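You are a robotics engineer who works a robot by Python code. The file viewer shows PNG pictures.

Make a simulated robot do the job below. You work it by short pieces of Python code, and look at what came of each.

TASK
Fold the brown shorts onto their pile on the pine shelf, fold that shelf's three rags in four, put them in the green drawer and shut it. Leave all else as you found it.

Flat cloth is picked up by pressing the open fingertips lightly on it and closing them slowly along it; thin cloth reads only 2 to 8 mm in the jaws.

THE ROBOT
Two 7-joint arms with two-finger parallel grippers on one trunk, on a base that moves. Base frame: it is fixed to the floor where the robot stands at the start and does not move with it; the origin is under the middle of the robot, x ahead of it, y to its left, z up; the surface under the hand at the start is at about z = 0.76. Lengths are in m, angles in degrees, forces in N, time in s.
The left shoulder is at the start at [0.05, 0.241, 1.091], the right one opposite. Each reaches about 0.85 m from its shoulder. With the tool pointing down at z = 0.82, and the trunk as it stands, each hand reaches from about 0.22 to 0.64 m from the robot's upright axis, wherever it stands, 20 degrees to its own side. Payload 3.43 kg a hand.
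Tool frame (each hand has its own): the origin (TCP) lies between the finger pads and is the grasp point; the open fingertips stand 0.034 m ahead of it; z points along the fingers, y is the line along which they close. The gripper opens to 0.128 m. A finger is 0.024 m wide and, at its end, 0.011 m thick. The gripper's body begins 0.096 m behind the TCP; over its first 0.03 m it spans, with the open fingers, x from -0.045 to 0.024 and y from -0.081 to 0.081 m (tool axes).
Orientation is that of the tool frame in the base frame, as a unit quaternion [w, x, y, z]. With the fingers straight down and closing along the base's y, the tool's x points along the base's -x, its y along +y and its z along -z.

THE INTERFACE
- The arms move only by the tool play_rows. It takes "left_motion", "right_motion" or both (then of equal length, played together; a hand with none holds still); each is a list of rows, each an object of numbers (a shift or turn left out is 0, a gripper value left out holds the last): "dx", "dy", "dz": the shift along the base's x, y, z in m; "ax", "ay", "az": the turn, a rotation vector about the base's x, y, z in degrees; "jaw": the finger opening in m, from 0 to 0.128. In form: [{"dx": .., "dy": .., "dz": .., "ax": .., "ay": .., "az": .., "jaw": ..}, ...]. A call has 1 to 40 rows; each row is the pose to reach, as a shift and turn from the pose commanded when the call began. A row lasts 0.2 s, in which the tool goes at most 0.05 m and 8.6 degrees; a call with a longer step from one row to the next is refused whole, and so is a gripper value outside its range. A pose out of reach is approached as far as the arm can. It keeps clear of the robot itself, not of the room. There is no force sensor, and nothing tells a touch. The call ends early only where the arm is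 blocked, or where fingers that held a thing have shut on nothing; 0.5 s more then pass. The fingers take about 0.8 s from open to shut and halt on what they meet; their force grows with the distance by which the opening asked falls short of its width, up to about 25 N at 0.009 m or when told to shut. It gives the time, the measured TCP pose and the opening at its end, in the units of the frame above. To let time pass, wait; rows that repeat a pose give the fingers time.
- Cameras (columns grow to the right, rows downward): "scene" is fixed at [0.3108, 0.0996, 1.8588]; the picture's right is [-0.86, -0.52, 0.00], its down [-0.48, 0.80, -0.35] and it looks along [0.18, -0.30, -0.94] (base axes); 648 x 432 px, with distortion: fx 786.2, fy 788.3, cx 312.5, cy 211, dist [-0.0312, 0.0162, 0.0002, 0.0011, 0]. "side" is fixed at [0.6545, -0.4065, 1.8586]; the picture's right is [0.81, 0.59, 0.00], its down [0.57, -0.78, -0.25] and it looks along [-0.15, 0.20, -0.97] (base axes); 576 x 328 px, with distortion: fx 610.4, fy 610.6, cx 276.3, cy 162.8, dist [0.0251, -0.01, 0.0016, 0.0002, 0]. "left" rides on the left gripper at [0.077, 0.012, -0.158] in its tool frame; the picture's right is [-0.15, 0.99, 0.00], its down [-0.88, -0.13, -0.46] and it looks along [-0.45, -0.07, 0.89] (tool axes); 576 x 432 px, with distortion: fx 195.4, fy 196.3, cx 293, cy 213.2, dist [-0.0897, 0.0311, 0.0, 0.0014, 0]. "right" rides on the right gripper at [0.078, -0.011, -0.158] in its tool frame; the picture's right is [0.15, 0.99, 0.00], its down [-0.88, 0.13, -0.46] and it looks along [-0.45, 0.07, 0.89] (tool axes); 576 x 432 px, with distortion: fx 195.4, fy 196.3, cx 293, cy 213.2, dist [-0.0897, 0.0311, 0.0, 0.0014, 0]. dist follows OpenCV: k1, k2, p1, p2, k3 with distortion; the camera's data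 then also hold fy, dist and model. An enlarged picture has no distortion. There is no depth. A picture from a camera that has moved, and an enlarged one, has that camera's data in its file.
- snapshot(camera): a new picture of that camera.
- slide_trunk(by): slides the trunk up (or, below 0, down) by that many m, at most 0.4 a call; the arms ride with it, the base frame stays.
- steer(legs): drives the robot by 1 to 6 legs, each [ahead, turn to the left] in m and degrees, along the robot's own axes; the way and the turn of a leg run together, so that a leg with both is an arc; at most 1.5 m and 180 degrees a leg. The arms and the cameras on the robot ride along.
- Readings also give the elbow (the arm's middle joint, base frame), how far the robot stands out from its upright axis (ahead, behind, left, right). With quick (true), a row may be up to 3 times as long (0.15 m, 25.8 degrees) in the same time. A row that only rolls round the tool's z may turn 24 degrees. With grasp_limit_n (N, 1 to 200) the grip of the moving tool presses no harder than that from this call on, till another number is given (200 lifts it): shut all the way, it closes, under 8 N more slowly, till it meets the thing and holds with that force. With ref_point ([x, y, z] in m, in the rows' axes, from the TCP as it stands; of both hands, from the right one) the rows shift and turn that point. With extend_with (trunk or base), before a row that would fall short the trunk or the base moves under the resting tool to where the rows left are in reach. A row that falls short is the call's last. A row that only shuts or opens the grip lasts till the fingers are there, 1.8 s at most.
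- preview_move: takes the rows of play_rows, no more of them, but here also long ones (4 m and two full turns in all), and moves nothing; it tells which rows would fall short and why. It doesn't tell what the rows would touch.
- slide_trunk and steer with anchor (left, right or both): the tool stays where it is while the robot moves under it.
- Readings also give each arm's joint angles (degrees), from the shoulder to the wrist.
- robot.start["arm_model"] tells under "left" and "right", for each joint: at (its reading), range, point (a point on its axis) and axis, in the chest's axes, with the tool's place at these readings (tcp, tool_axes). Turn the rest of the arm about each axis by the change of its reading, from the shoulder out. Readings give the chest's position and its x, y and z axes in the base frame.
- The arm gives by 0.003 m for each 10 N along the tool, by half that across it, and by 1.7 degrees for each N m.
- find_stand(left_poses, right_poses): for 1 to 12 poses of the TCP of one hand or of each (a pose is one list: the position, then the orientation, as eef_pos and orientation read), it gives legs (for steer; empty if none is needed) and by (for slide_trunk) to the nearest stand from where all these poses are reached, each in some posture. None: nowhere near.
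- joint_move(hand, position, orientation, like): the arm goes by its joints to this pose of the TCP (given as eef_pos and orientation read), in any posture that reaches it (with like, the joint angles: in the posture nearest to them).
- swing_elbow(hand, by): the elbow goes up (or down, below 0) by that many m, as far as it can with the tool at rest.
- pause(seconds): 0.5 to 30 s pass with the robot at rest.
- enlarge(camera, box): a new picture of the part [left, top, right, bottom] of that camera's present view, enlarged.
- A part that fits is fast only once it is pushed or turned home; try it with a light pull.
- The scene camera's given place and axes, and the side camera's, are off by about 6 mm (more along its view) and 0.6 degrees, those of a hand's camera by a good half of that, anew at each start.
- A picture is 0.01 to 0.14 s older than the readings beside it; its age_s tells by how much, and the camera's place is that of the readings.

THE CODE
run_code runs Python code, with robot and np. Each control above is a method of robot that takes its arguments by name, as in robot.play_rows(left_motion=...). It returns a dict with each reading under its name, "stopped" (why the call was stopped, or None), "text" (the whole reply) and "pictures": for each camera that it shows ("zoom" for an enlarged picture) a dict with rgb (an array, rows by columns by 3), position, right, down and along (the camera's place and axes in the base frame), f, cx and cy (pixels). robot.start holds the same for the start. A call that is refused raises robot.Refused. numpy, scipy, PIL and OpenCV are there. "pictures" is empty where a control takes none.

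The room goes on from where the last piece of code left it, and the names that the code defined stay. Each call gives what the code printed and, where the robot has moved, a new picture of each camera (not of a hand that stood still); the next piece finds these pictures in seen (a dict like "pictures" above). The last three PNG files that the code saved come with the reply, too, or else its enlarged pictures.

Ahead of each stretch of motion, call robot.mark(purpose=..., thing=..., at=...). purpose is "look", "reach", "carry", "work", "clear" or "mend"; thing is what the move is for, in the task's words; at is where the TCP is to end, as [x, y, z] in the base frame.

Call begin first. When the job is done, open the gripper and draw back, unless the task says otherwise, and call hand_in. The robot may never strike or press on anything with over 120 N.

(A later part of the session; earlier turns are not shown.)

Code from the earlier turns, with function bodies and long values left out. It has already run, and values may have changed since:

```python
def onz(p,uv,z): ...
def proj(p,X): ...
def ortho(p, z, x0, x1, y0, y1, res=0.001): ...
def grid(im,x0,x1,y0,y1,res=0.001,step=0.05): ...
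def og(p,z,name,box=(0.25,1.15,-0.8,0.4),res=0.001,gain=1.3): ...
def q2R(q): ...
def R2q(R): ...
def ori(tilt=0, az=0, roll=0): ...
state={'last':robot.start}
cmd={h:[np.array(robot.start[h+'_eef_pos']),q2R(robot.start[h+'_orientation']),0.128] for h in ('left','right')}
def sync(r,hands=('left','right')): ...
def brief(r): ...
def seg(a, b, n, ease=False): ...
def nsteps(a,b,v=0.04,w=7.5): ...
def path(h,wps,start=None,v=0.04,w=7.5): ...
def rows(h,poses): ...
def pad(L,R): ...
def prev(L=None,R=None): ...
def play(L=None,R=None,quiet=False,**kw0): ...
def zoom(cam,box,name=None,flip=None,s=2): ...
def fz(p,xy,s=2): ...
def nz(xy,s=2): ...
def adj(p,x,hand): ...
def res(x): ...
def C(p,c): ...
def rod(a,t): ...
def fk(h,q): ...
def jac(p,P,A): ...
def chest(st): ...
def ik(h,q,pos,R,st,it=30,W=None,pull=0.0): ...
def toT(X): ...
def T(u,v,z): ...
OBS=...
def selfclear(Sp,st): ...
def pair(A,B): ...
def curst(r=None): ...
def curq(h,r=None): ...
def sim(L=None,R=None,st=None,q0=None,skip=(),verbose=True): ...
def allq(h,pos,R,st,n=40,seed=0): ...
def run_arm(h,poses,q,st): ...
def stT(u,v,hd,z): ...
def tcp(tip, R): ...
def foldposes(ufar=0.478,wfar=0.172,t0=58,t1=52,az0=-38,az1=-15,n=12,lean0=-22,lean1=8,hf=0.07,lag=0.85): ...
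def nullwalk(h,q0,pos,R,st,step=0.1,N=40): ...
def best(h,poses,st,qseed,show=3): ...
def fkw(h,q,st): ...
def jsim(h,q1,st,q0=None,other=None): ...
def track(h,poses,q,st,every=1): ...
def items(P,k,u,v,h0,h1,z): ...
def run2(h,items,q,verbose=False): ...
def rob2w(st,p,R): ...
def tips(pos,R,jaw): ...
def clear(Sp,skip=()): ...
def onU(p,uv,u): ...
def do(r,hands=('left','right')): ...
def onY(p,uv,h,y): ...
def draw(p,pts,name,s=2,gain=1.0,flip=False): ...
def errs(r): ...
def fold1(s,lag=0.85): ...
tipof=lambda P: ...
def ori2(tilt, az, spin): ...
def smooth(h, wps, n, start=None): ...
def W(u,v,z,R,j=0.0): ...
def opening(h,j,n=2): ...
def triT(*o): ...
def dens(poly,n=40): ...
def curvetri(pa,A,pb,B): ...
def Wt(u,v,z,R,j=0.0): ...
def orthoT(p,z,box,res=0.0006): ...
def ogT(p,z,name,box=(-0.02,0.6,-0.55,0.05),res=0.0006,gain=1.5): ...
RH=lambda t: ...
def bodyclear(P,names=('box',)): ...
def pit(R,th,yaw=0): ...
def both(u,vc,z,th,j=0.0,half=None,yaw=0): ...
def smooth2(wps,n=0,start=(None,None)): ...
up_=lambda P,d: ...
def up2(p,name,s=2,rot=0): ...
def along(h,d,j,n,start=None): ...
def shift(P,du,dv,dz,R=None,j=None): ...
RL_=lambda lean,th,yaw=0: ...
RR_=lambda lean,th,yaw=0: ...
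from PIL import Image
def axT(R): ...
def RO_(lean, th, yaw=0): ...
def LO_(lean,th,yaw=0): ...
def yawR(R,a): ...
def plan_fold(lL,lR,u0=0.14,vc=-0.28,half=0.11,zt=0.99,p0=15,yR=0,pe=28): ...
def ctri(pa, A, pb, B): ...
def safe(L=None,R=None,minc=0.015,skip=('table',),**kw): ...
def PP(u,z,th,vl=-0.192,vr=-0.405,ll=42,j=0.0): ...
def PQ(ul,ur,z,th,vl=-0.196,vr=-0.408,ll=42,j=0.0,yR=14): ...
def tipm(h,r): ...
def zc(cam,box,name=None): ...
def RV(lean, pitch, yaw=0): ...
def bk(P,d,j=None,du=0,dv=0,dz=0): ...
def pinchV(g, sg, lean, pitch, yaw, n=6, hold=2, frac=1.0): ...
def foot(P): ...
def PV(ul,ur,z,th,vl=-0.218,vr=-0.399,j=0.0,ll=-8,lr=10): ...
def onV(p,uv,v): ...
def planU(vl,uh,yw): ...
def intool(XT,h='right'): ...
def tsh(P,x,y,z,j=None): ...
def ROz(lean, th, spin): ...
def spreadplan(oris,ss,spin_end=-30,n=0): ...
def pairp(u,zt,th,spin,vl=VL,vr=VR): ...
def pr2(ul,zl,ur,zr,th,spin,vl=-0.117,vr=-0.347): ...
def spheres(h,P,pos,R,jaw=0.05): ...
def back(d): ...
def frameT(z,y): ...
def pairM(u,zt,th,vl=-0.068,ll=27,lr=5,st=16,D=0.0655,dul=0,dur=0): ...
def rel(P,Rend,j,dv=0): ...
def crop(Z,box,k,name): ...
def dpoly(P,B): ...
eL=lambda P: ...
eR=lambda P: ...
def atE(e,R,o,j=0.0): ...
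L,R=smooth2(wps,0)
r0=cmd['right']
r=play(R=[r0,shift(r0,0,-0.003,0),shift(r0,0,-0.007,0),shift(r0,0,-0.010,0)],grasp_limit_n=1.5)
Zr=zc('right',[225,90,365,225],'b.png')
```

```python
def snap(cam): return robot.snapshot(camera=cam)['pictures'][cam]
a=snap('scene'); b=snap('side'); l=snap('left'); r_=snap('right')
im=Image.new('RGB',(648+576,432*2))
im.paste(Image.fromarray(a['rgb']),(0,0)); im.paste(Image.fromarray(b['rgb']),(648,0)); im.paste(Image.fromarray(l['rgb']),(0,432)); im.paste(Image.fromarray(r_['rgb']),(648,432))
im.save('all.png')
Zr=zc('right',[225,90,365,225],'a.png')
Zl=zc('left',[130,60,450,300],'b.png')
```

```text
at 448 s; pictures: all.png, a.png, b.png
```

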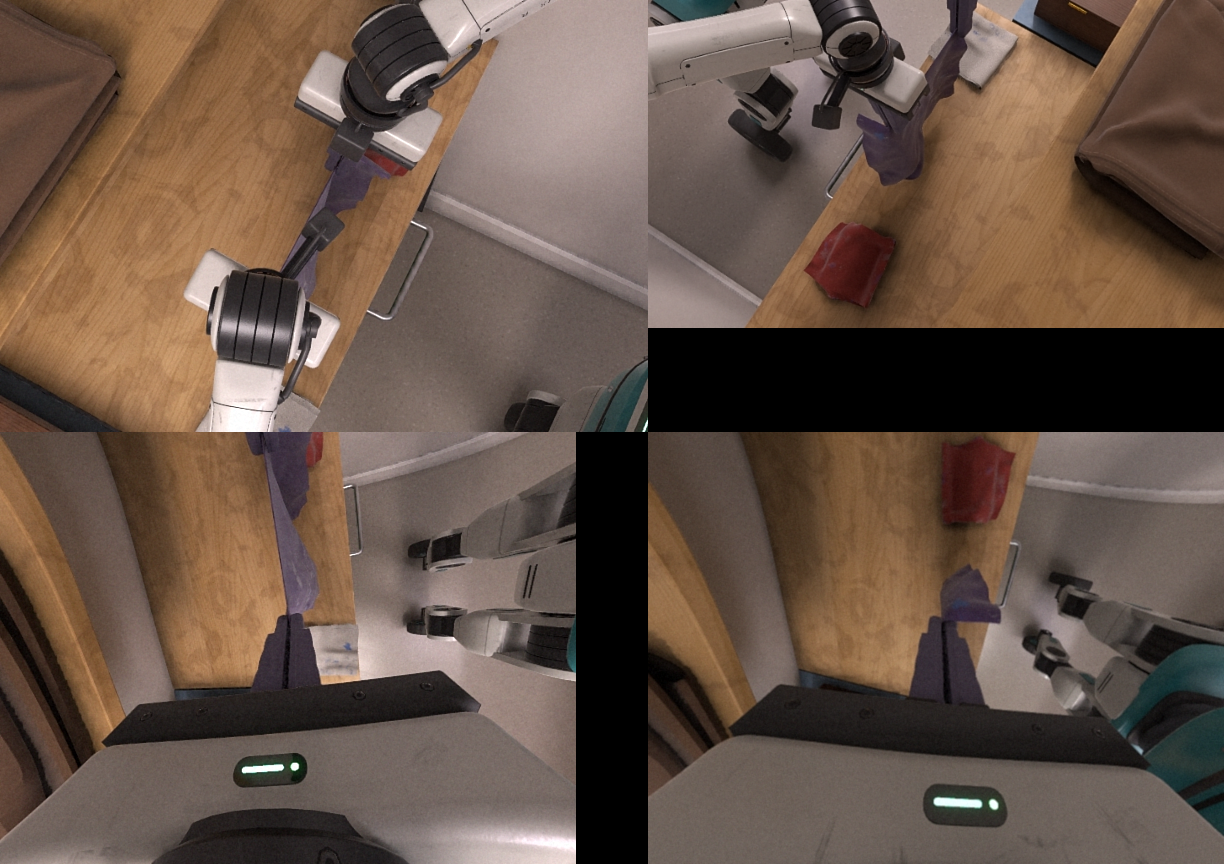

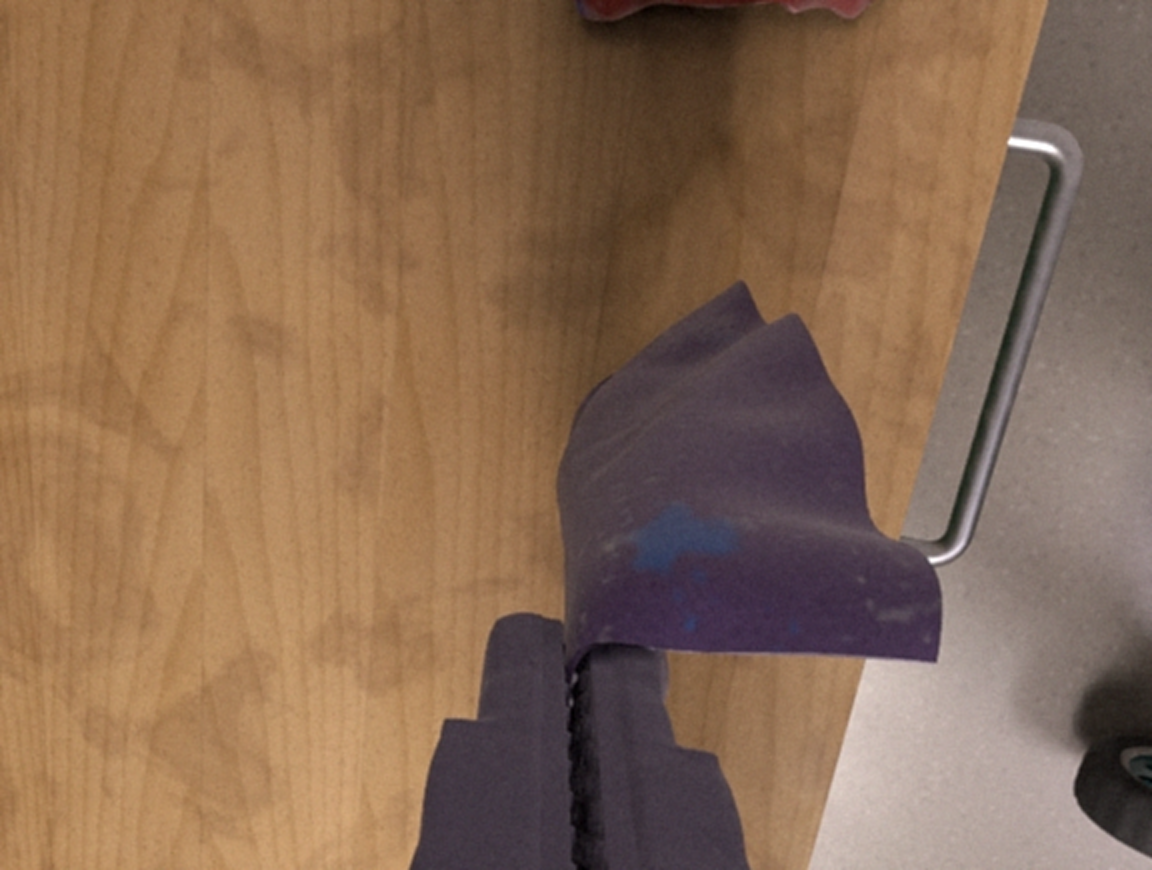

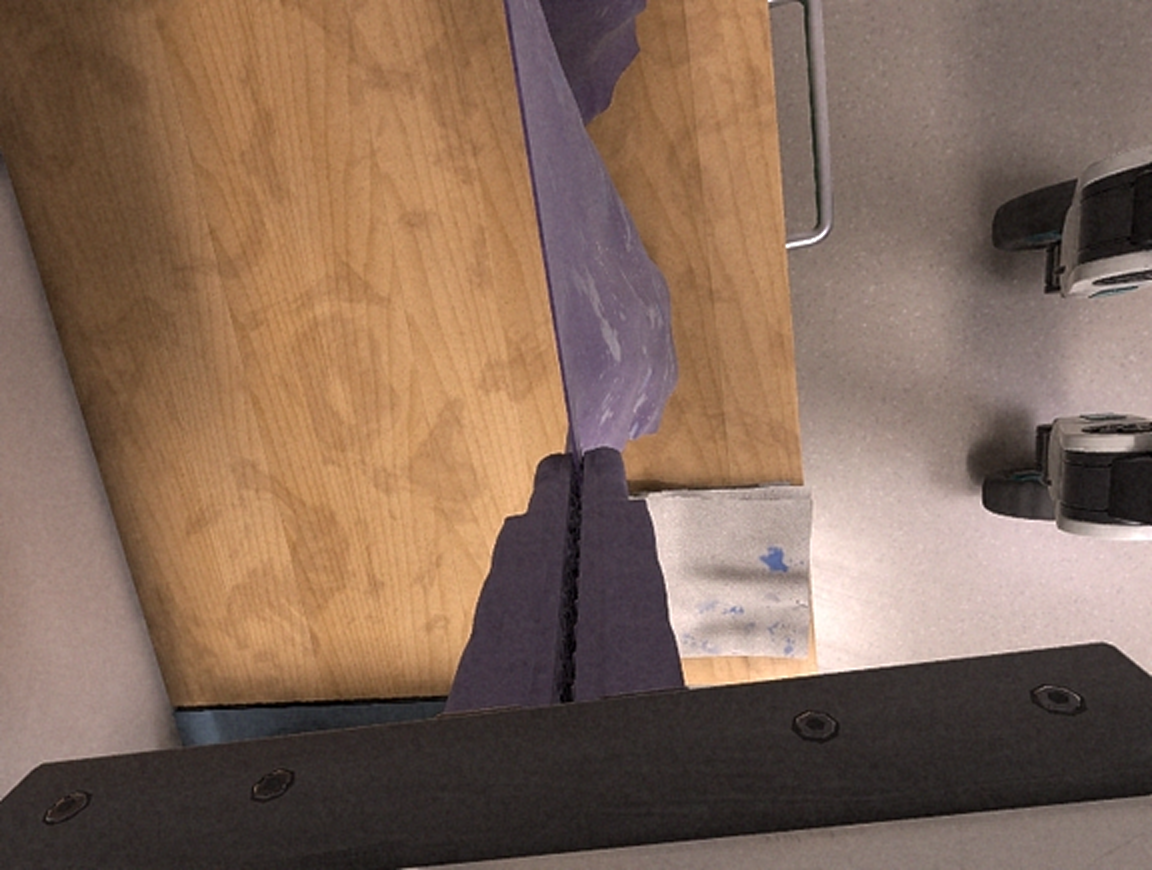

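```python
P=cmd['right']; Q=shift(P,0,-0.024,0)
robot.mark(purpose='work',thing='purple rag',at=[float(x) for x in Q[0]])
r=play(R=seg(P,Q,5),grasp_limit_n=1.5)
Zr=zc('right',[225,90,365,225],'a.png')
Zs=zc('side',[170,0,350,200],'b.png')
```

```text
t 449.2 stopped None base [-0.0427, -0.0858, 1.7] chest [-0.0418, -0.0838, 1.2262] out [0.55, 0.28, 0.4, 0.48]
  left [0.4482, -0.0437, 1.075] z_t [ 0.19 -0.23 -0.95] gap 0.0018 elbow [0.291, 0.258, 1.171] q [77.3, 20.4, -60.1, 97.0, -105.4, 99.6, -19.2]
  right [0.4626, -0.2465, 1.0785] z_t [ 0.17  0.02 -0.99] gap 0.0021 elbow [0.24, -0.483, 1.368] q [125.0, 35.3, -121.2, 100.0, -71.4, 71.0, 143.4]
at 450 s; pictures: scene, right, side, a.png, b.png
```

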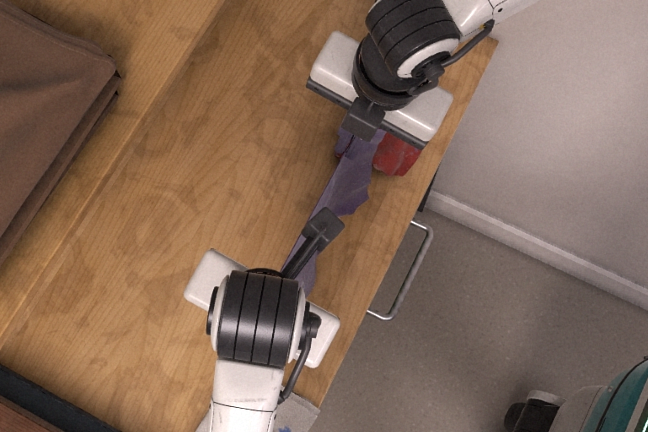

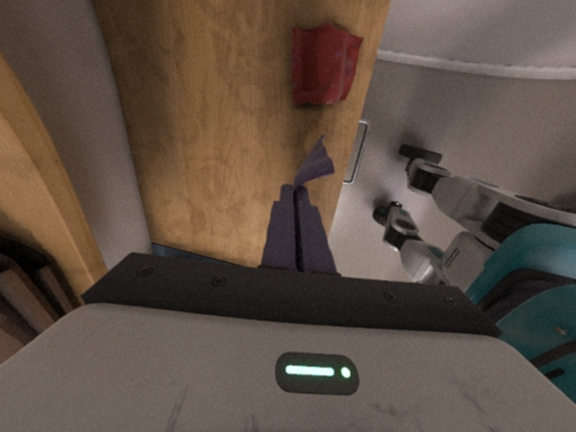

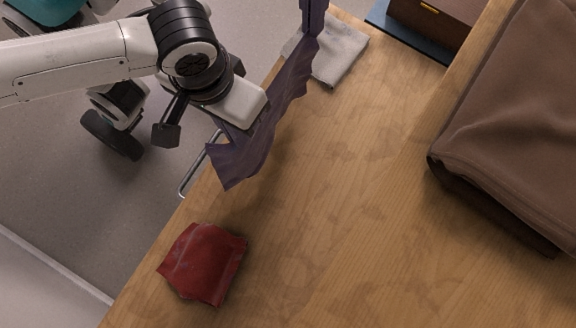

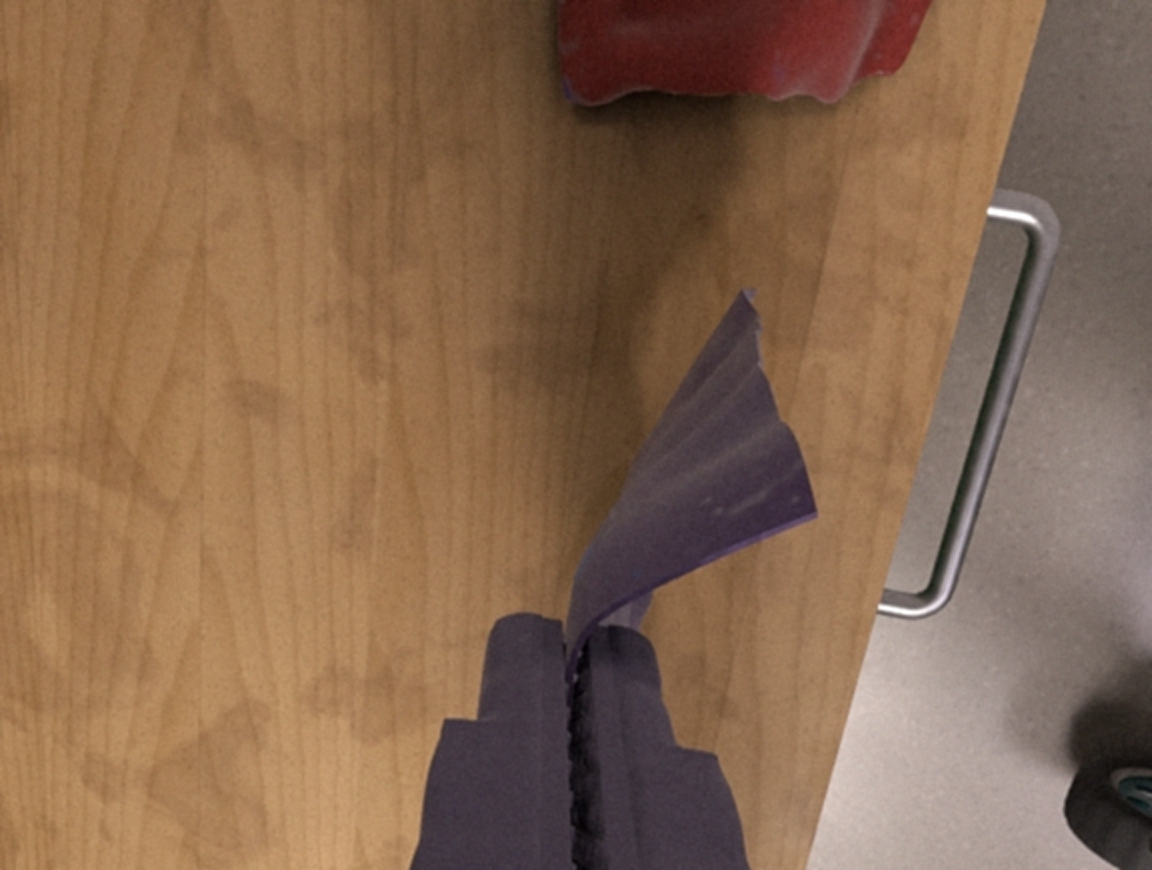

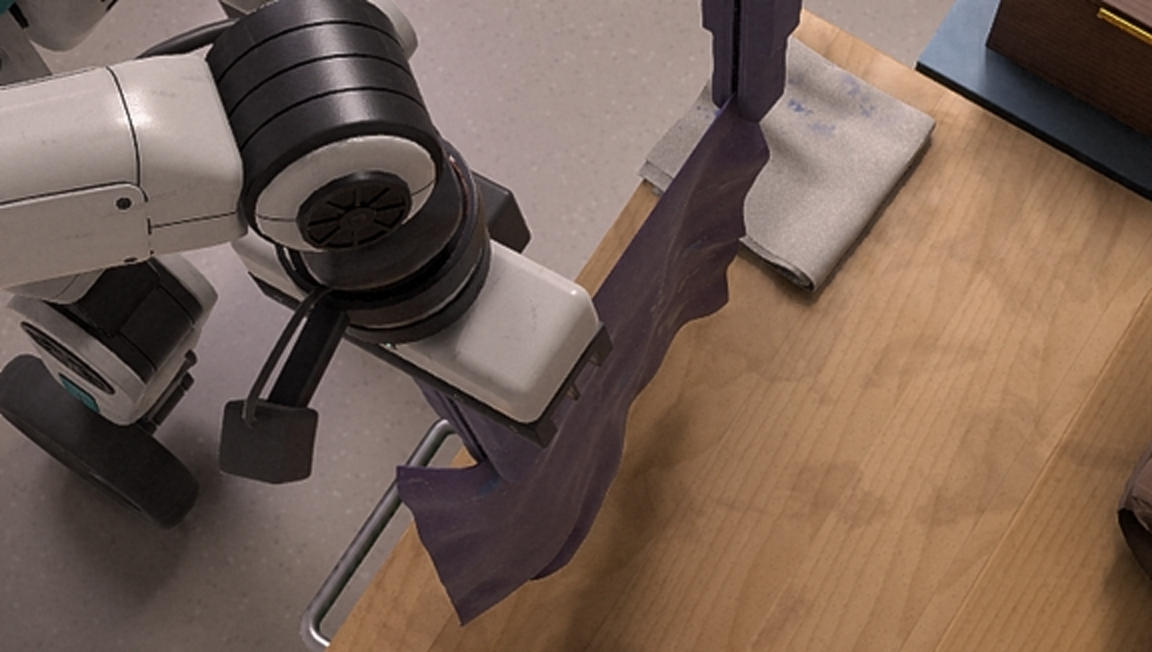

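```python
X4,e=triT((Zr,nz((817,513))),(Zs,nz((398,467)))); print(X4,e,intool(X4))
X3,e=triT((Zr,nz((748,289))),(Zs,nz((463,625)))); print(X3,e,intool(X3))
# edge entry at tool x=+0.012
P=cmd['right']
for d in (0.0,0.008,0.012,0.016,0.02,0.025):
    X=tipof(P)+P[1].apply([0.012,0,-d]); print(d,(proj(Zr,X)[0]*2).round(),(proj(Zs,X)[0]*2).round())
```

```text
[ 0.0546 -0.428   1.0586] [0.0031 0.0031] [ 0.034   0.0325 -0.0195]
[ 0.0756 -0.4439  0.8573] [0.0023 0.0023] [0.0499 0.0468 0.1823]
0.0 [567. 607.] [496. 482.]
0.008 [568. 623.] [492. 476.]
0.012 [568. 632.] [490. 472.]
0.016 [568. 640.] [488. 469.]
0.02 [568. 650.] [486. 465.]
0.025 [568. 662.] [483. 461.]
at 450 s; pictures: none, as the robot has not moved
```

```python
P=cmd['right']; Q=shift(P,0,-0.032,0)
robot.mark(purpose='work',thing='purple rag',at=[float(x) for x in Q[0]])
r=play(R=seg(P,Q,6),grasp_limit_n=1.5)
Zr=zc('right',[225,90,365,225],'a.png')
Zs=zc('side',[150,0,350,230],'b.png')
Zl=zc('left',[130,0,450,260],'c.png')
```

```text
t 451.6 stopped None base [-0.0427, -0.0858, 1.7] chest [-0.0418, -0.0838, 1.2262] out [0.55, 0.28, 0.4, 0.5]
  left [0.4482, -0.0438, 1.0751] z_t [ 0.19 -0.23 -0.95] gap 0.0018 elbow [0.291, 0.258, 1.171] q [77.3, 20.4, -60.1, 97.0, -105.4, 99.6, -19.2]
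  right [0.4651, -0.2779, 1.0778] z_t [ 0.17  0.02 -0.99] gap 0.0024 elbow [0.228, -0.504, 1.362] q [125.4, 39.9, -122.2, 100.5, -72.4, 71.7, 139.7]
at 452 s; pictures: scene, right, side, a.png, b.png, c.png
```

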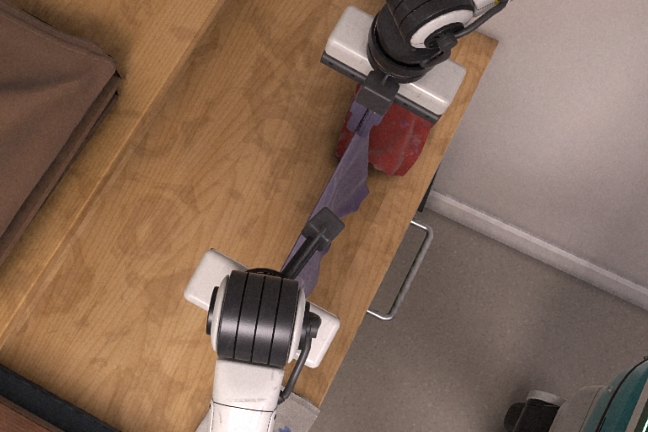

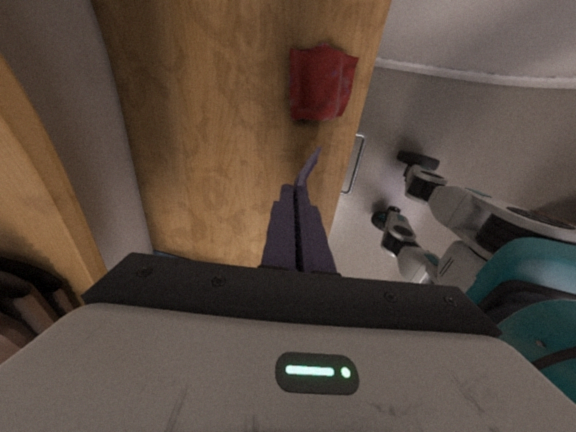

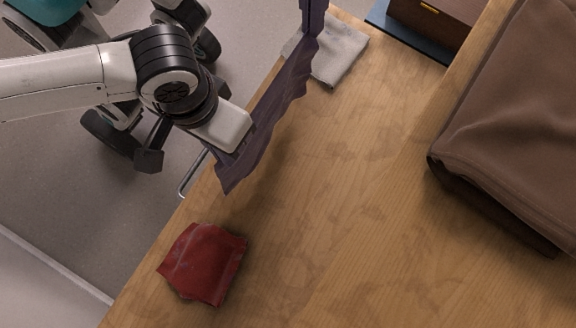

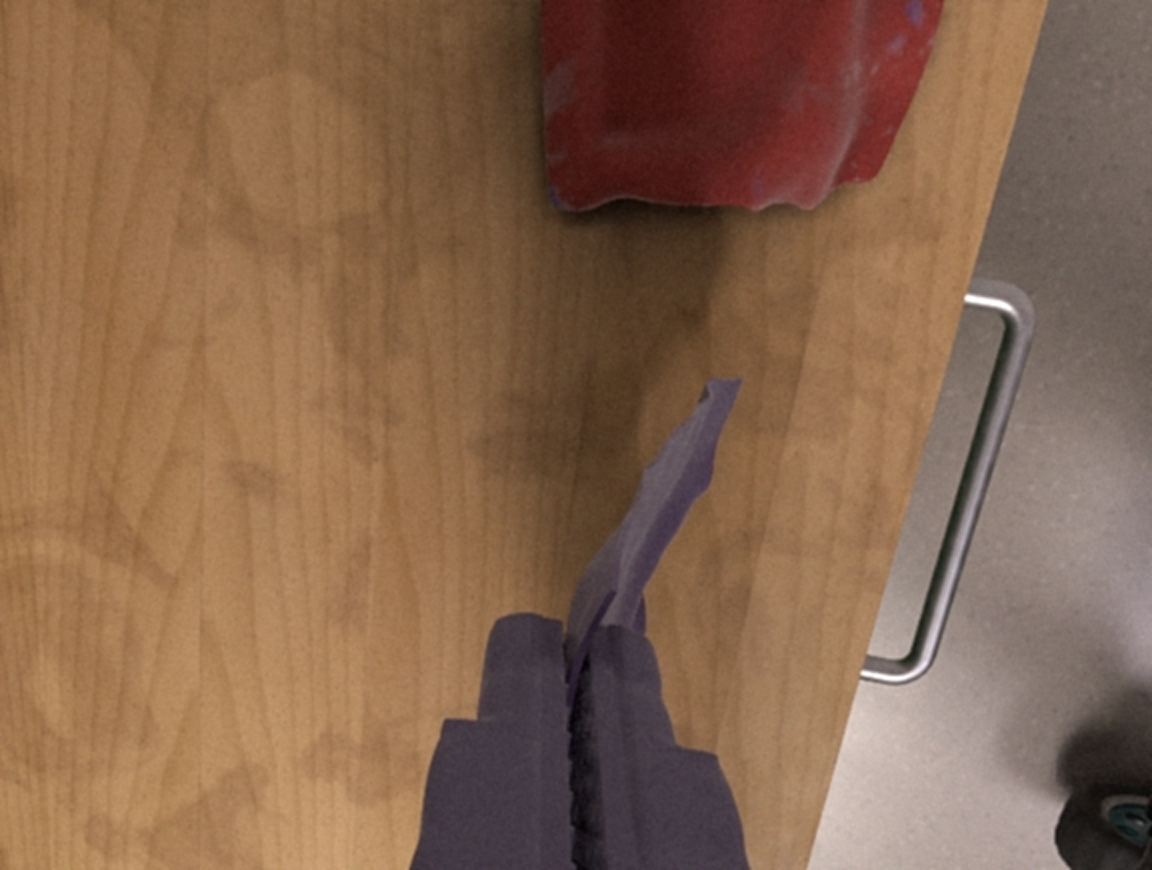

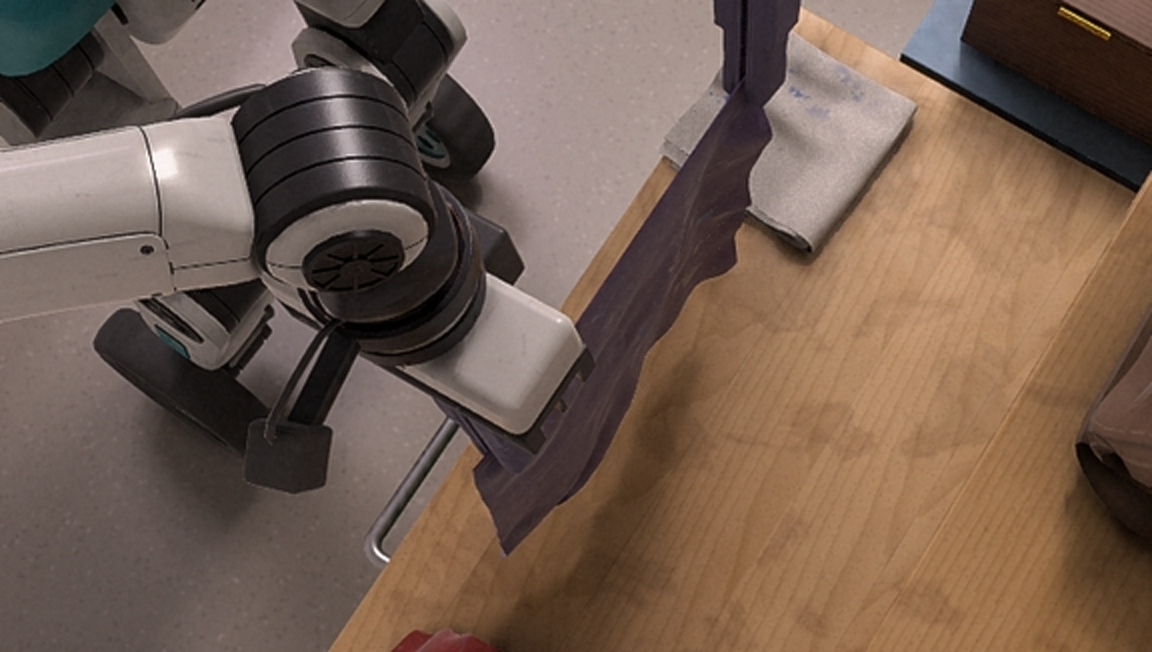

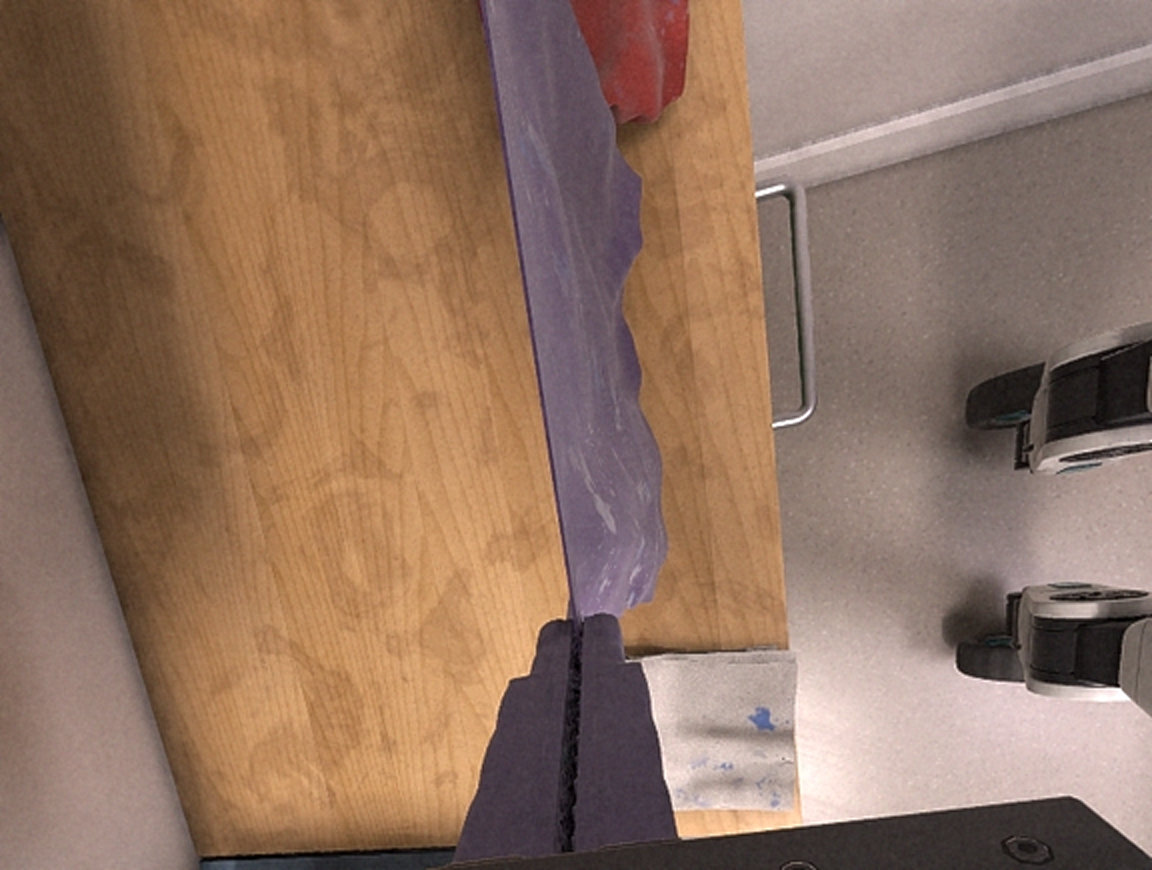

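```python
X4,e=triT((Zr,nz((613,592))),(Zs,nz((473,470)))); print('X4',X4,e,intool(X4))
X3,e=triT((Zr,nz((740,380))),(Zs,nz((505,556)))); print('X3',X3,e)
X3b,e=triT((Zr,nz((708,380))),(Zs,nz((505,556)))); print('X3b',X3b,e)
for q in [(735,268),(750,205),(700,280)]:
  for q2 in [(652,602),(668,550)]:
    print(q,q2,triT((Zl,nz(q2)),(Zs,nz(q))))
Zc=zc('scene',[260,60,420,320],'a.png')
Zs2=zc('side',[250,0,350,130],'b.png')
Zl2=zc('left',[255,130,345,210],'c.png')
print(toT(tipof(cmd['left'])),toT(tipof(cmd['right'])))
print(OBS)
```

```text
X4 [ 0.0818 -0.4461  1.0606] [0.0004 0.0004] [ 0.0201  0.0054 -0.0168]
X3 [ 0.0729 -0.4461  0.8189] [0.0022 0.0022]
X3b [ 0.0813 -0.4509  0.8644] [0.0016 0.0016]
(735, 268) (652, 602) (array([ 0.0936, -0.2016,  0.803 ]), array([0.0026, 0.0026]))
(735, 268) (668, 550) (array([ 0.0877, -0.2252,  0.8435]), array([0.0133, 0.0133]))
(750, 205) (652, 602) (array([ 0.0891, -0.2006,  0.8947]), array([0.0064, 0.0064]))
(750, 205) (668, 550) (array([ 0.0848, -0.2208,  0.9314]), array([0.0187, 0.0187]))
(700, 280) (652, 602) (array([ 0.0859, -0.2104,  0.8007]), array([0.0146, 0.0146]))
(700, 280) (668, 550) (array([ 0.0797, -0.2318,  0.8276]), array([0.0021, 0.0021]))
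[ 0.0912 -0.1952  1.0426] [ 0.09  -0.426  1.045]
{'table': ([0, -0.8, 0.62], [0.6, 0, 0.76]), 'shelf': ([0.282, -0.8, 1.1], [0.6, 0.01, 1.12]), 'wallR': ([-2, -2, 0], [2, -0.797, 3]), 'wallB': ([0.6, -2, 0], [2, 2, 3]), 'box': ([0.116, 0.026, 0.6], [0.48, 0.2, 0.891]), 'blueshelf': ([0.36, 0.01, 1.04], [0.6, 0.9, 1.17]), 'pile': ([0.305, -0.34, 1.11], [0.58, -0.02, 1.185]), 'handle': ([-0.04, -0.485, 0.68], [0, -0.315, 0.7]), 'red': ([0.03, -0.625, 0.76], [0.17, -0.485, 0.797]), 'white': ([-0.005, -0.158, 0.76], [0.14, -0.015, 0.782])}
at 452 s; pictures: a.png, b.png, c.png
```

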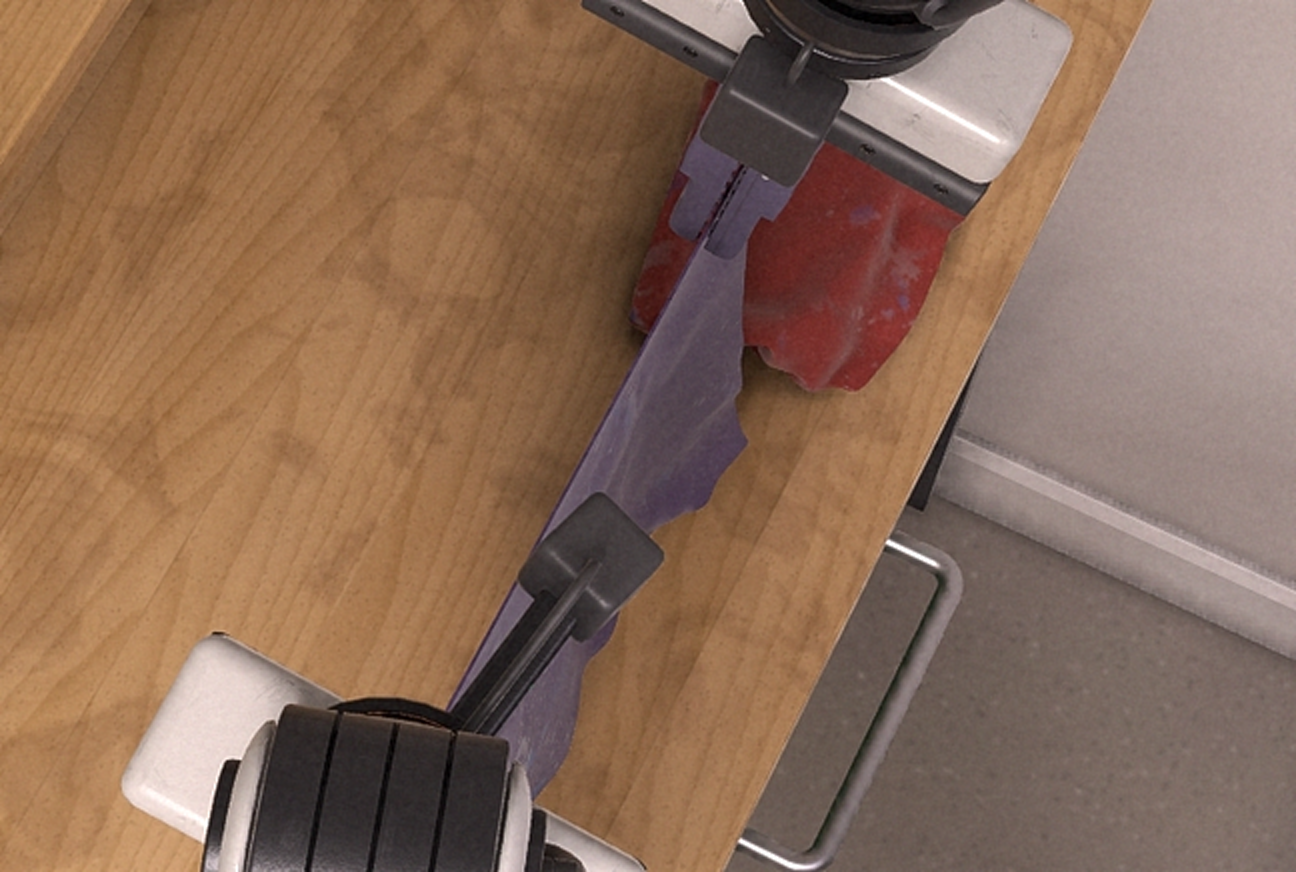

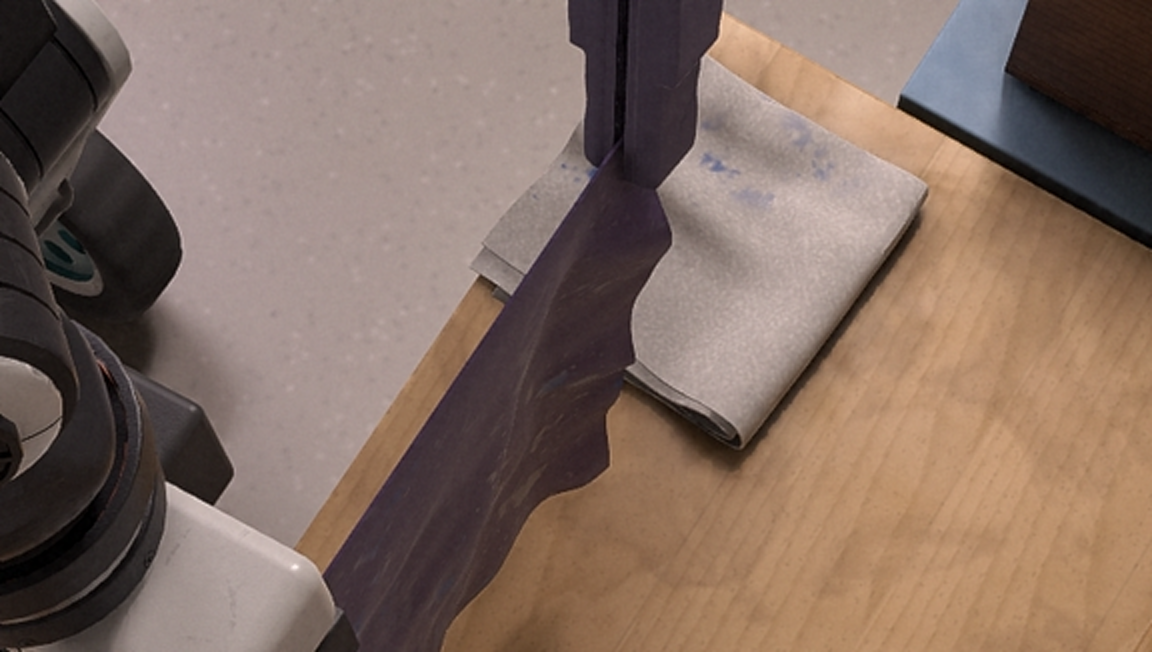

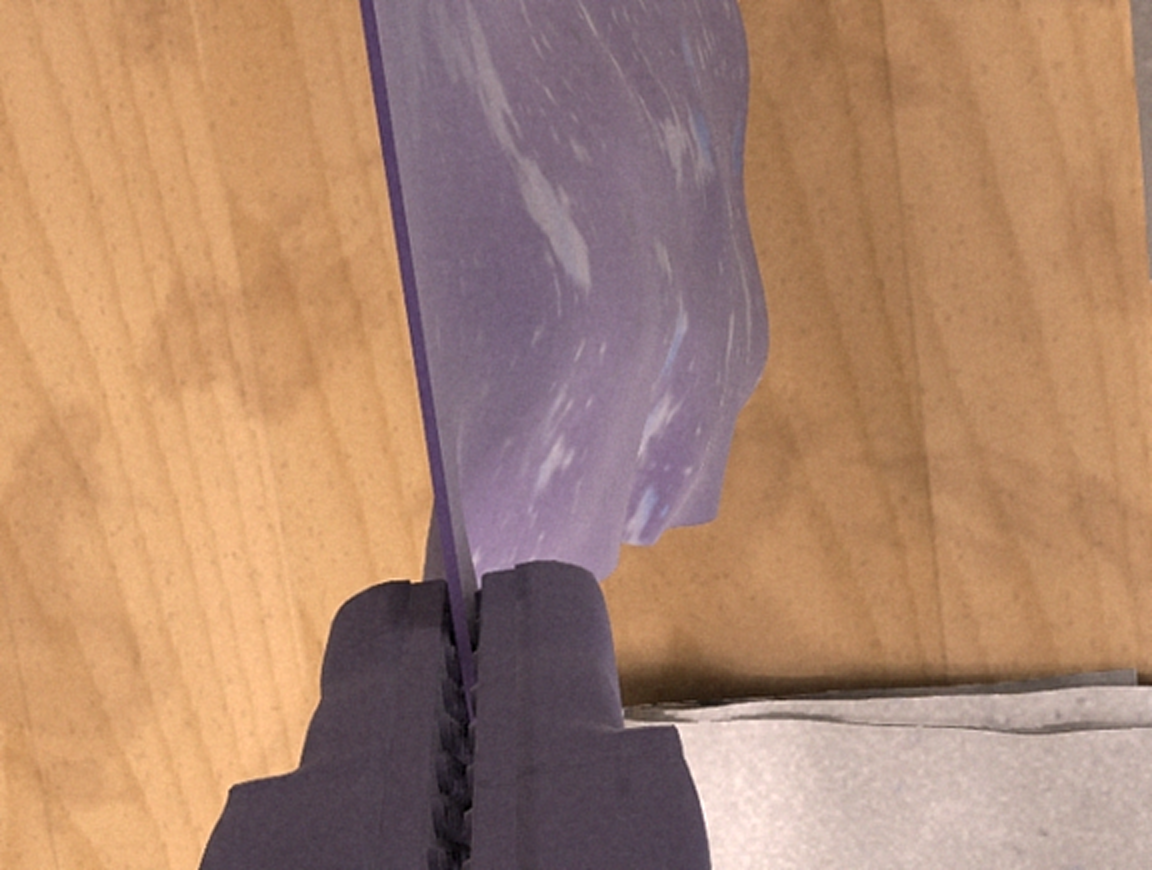

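```python
oL=np.array([0.012,0,-0.016]); oR=np.array([-0.012,0,-0.018])
eL=toT(tipof(cmd['left'])+cmd['left'][1].apply(oL)); eR=toT(tipof(cmd['right'])+cmd['right'][1].apply(oR))
print(eL,eR,np.linalg.norm(eL-eR))
print(curst())
```

```text
[ 0.088  -0.203   1.0608] [ 0.0869 -0.414   1.0627] 0.2110101061026136
(-0.0418, -0.0838, 1.7, 1.2262)
at 452 s; pictures: none, as the robot has not moved
```

```python
def pairP(u,zt,th,vl=-0.217,D=0.206,ll=33,lr=2,dul=0,dur=0,dzl=0,dzr=0):
    return (atE((u+dul,vl,zt+dzl),RL_(ll,th,0),oL),atE((u+dur,vl-D,zt+dzr),RO_(lr,th,0),oR))
A=pairP(0.087,1.045,10)
L1,R1=smooth2([A],4)
q=safe(L=L1,R=R1); p=prev(L=L1,R=R1)
st=curst(); hd=np.radians(st[2]); st2=(st[0]-0.115*np.cos(hd),st[1]-0.115*np.sin(hd),st[2],st[3])
A2=pairP(-0.028,1.045,10,vl=-0.212)
wp=[pairP(-0.025,0.98,10,vl=-0.214),pairP(0.04,0.968,11),pairP(0.095,0.945,13),pairP(0.135,0.905,15),pairP(0.155,0.865,17)]
L2,R2=smooth2(wp,16,start=A2)
q2=safe(L=L2,R=R2,st=st2,q0=q)
wp=[pairP(0.092,0.868,21),pairP(0.042,0.85,25),pairP(0.002,0.815,29),pairP(-0.02,0.792,32)]
L3,R3=smooth2(wp,10,start=(L2[-1],R2[-1]))
q3=sim(L=L3,R=R3,st=st2,q0=q2)
```

```text
{} n 4
  q {'left': array([  65.,   28.,  -53.,  102., -103.,   83.,  -27.]), 'right': array([ 124.,   43., -123.,  101.,  -74.,   69.,  138.])}
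every row is in reach
{} n 16
  q {'left': array([  64.,    5.,  -55.,   36., -104.,   58.,  -77.]), 'right': array([  89.,   18., -120.,   46.,  -73.,   51.,  113.])}
{'l.white': (0.038, 9), 'r.lim': (1.972, 7), 'r.red': (0.044, 7)} n 10
  q {'left': array([  34.,   29.,  -65.,   96., -146.,   43.,  -36.]), 'right': array([  69.,   51., -106.,  106., -149.,   51.,  170.])}
at 452 s; pictures: scene, side
```

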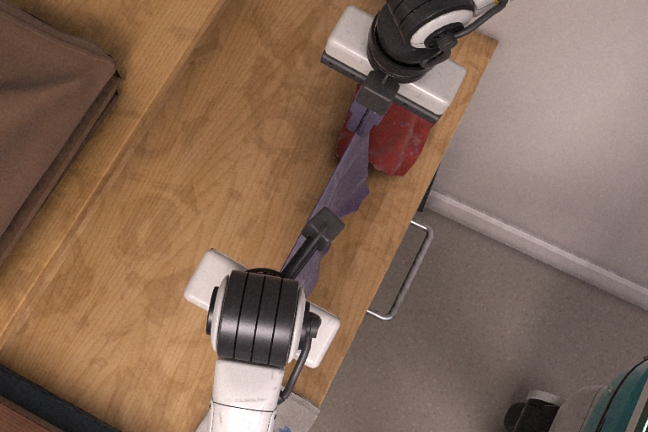

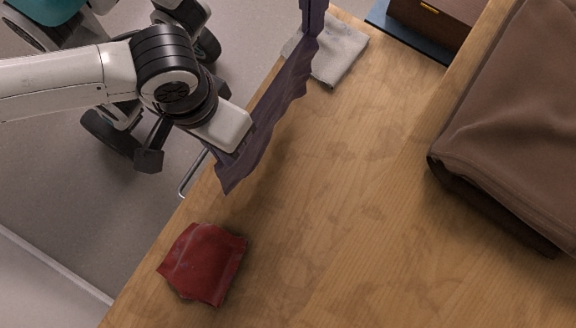

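```python
robot.mark(purpose='work',thing='purple rag',at=[float(x) for x in pairP(0.155,0.865,17)[1][0]])
r=play(L=L1,R=R1,grasp_limit_n=200)
assert not state['bad']
r=do(robot.steer(legs=[[-0.088,0]]))
for h in cmd: cmd[h][2]=0.0
eL=toT(tipof(cmd['left'])+cmd['left'][1].apply(oL)); eR=toT(tipof(cmd['right'])+cmd['right'][1].apply(oR))
print(eL,eR)
wp=[pairP(-0.024,1.025,10,vl=-0.214),pairP(-0.022,0.98,10,vl=-0.215),pairP(0.04,0.968,11),pairP(0.095,0.945,13),pairP(0.135,0.905,15),pairP(0.150,0.865,17)]
L2,R2=smooth2(wp,18)
q2=safe(L=L2,R=R2); p=prev(L=L2,R=R2)
wp=[pairP(0.092,0.868,21),pairP(0.042,0.85,25),pairP(0.002,0.815,29),pairP(-0.02,0.792,32)]
L3,R3=smooth2(wp,10,start=(L2[-1],R2[-1]))
p3=prev(L=L2+L3,R=R2+R3)
Zs=zc('side',[120,0,360,240],'a.png')
```

```text
t 453.4 stopped None base [-0.0427, -0.0858, 1.7] chest [-0.0417, -0.0837, 1.2259] out [0.55, 0.28, 0.44, 0.51]
  left [0.4501, -0.0524, 1.0531] z_t [ 0.18 -0.53 -0.83] gap 0.0018 elbow [0.257, 0.297, 1.115] q [64.3, 27.9, -52.1, 102.1, -103.2, 84.1, -27.2]
  right [0.467, -0.2899, 1.0599] z_t [ 0.17  0.05 -0.98] gap 0.0018 elbow [0.225, -0.516, 1.349] q [123.5, 42.8, -122.9, 101.0, -73.6, 69.4, 137.6]
t 454.8 stopped None base [-0.1281, -0.0897, 1.7] chest [-0.1286, -0.0859, 1.2259] out [0.55, 0.28, 0.44, 0.51]
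  left [0.3632, -0.0547, 1.0538] z_t [ 0.18 -0.53 -0.83] gap 0.0018 elbow [0.171, 0.295, 1.115] q [64.2, 28.0, -52.1, 102.3, -103.4, 84.0, -27.1]
  right [0.3802, -0.2919, 1.0603] z_t [ 0.17  0.05 -0.98] gap 0.0018 elbow [0.139, -0.518, 1.349] q [123.5, 42.7, -122.9, 101.0, -73.6, 69.5, 137.6]
[ 0.0002 -0.213   1.0453] [ 0.0006 -0.4184  1.045 ]
{} n 18
  q {'left': array([  58.,   13.,  -57.,   54., -108.,   59.,  -66.]), 'right': array([  93.,   25., -124.,   61.,  -79.,   48.,  123.])}
every row is in reach
every row is in reach
at 455 s; pictures: scene, right, left, side, a.png
```

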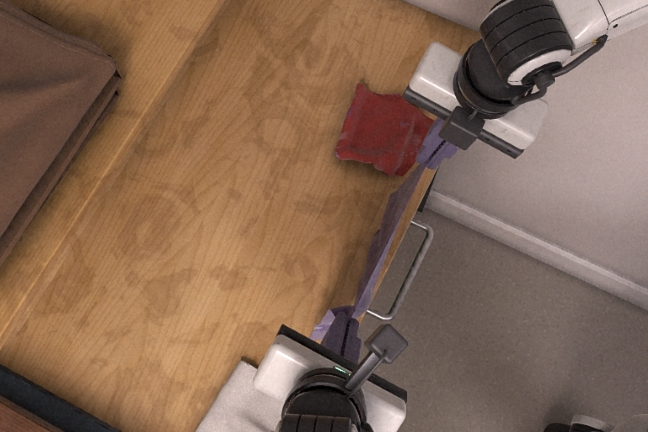

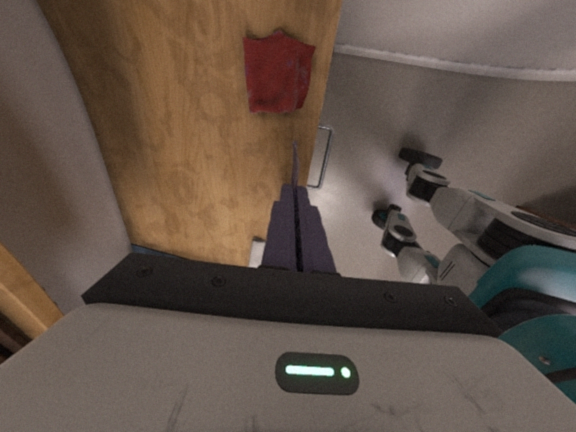

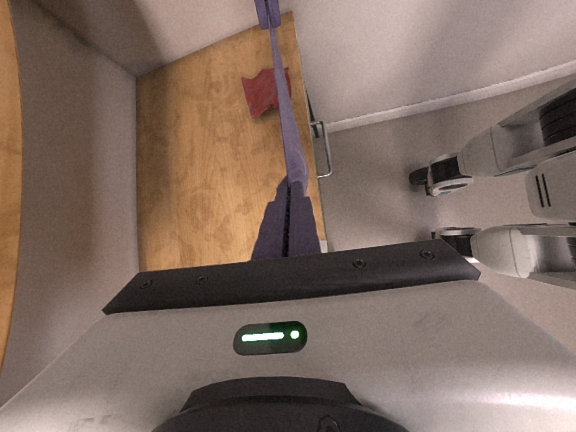

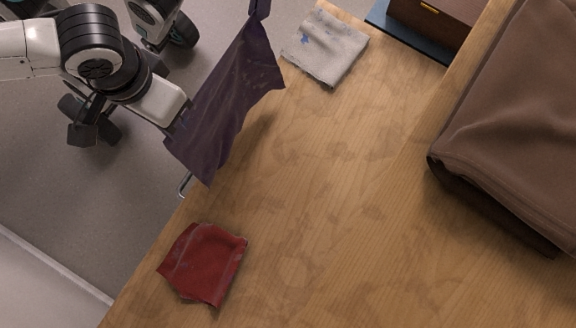

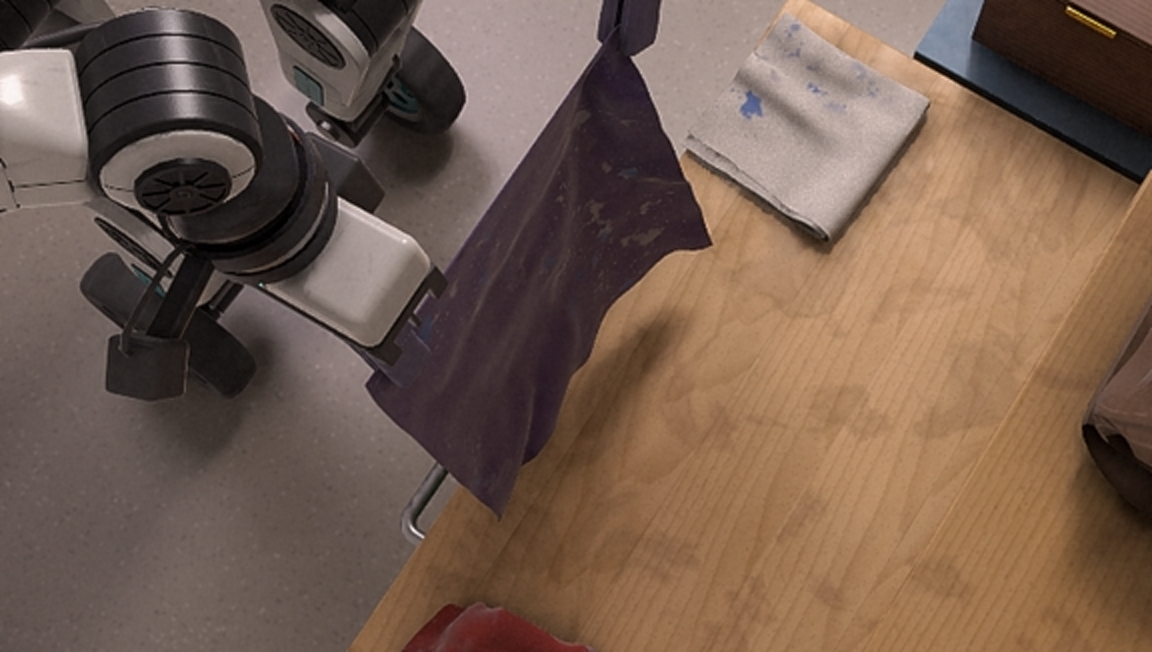

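```python
Zc=zc('scene',[290,130,470,370],'a.png')
Zr=zc('right',[255,120,335,200],'b.png')
for nm,q in (('X2',(711,245)),('X3',(499,520)),('mid',(524,466))):
    for z in (0.79,0.80,0.81):
        X=onz(Zs,nz(q),z); print(nm,z,toT(X).round(3),(proj(Zc,X)[0]*2).round(),(proj(Zr,X)[0]*2).round())
```

```text
X2 0.79 [ 0.059 -0.208  0.79 ] [358. 783.] [ 372. 1224.]
X2 0.8 [ 0.061 -0.211  0.8  ] [357. 767.] [ 356. 1234.]
X2 0.81 [ 0.063 -0.214  0.81 ] [356. 751.] [ 339. 1244.]
X3 0.79 [ 0.042 -0.446  0.79 ] [668. 268.] [577. 251.]
X3 0.8 [ 0.045 -0.447  0.8  ] [667. 255.] [558. 250.]
X3 0.81 [ 0.047 -0.448  0.81 ] [665. 241.] [539. 249.]
mid 0.79 [ 0.036 -0.407  0.79 ] [640. 358.] [578. 456.]
mid 0.8 [ 0.038 -0.408  0.8  ] [639. 344.] [560. 458.]
mid 0.81 [ 0.041 -0.41   0.81 ] [637. 330.] [542. 460.]
at 459 s; pictures: a.png, b.png
```

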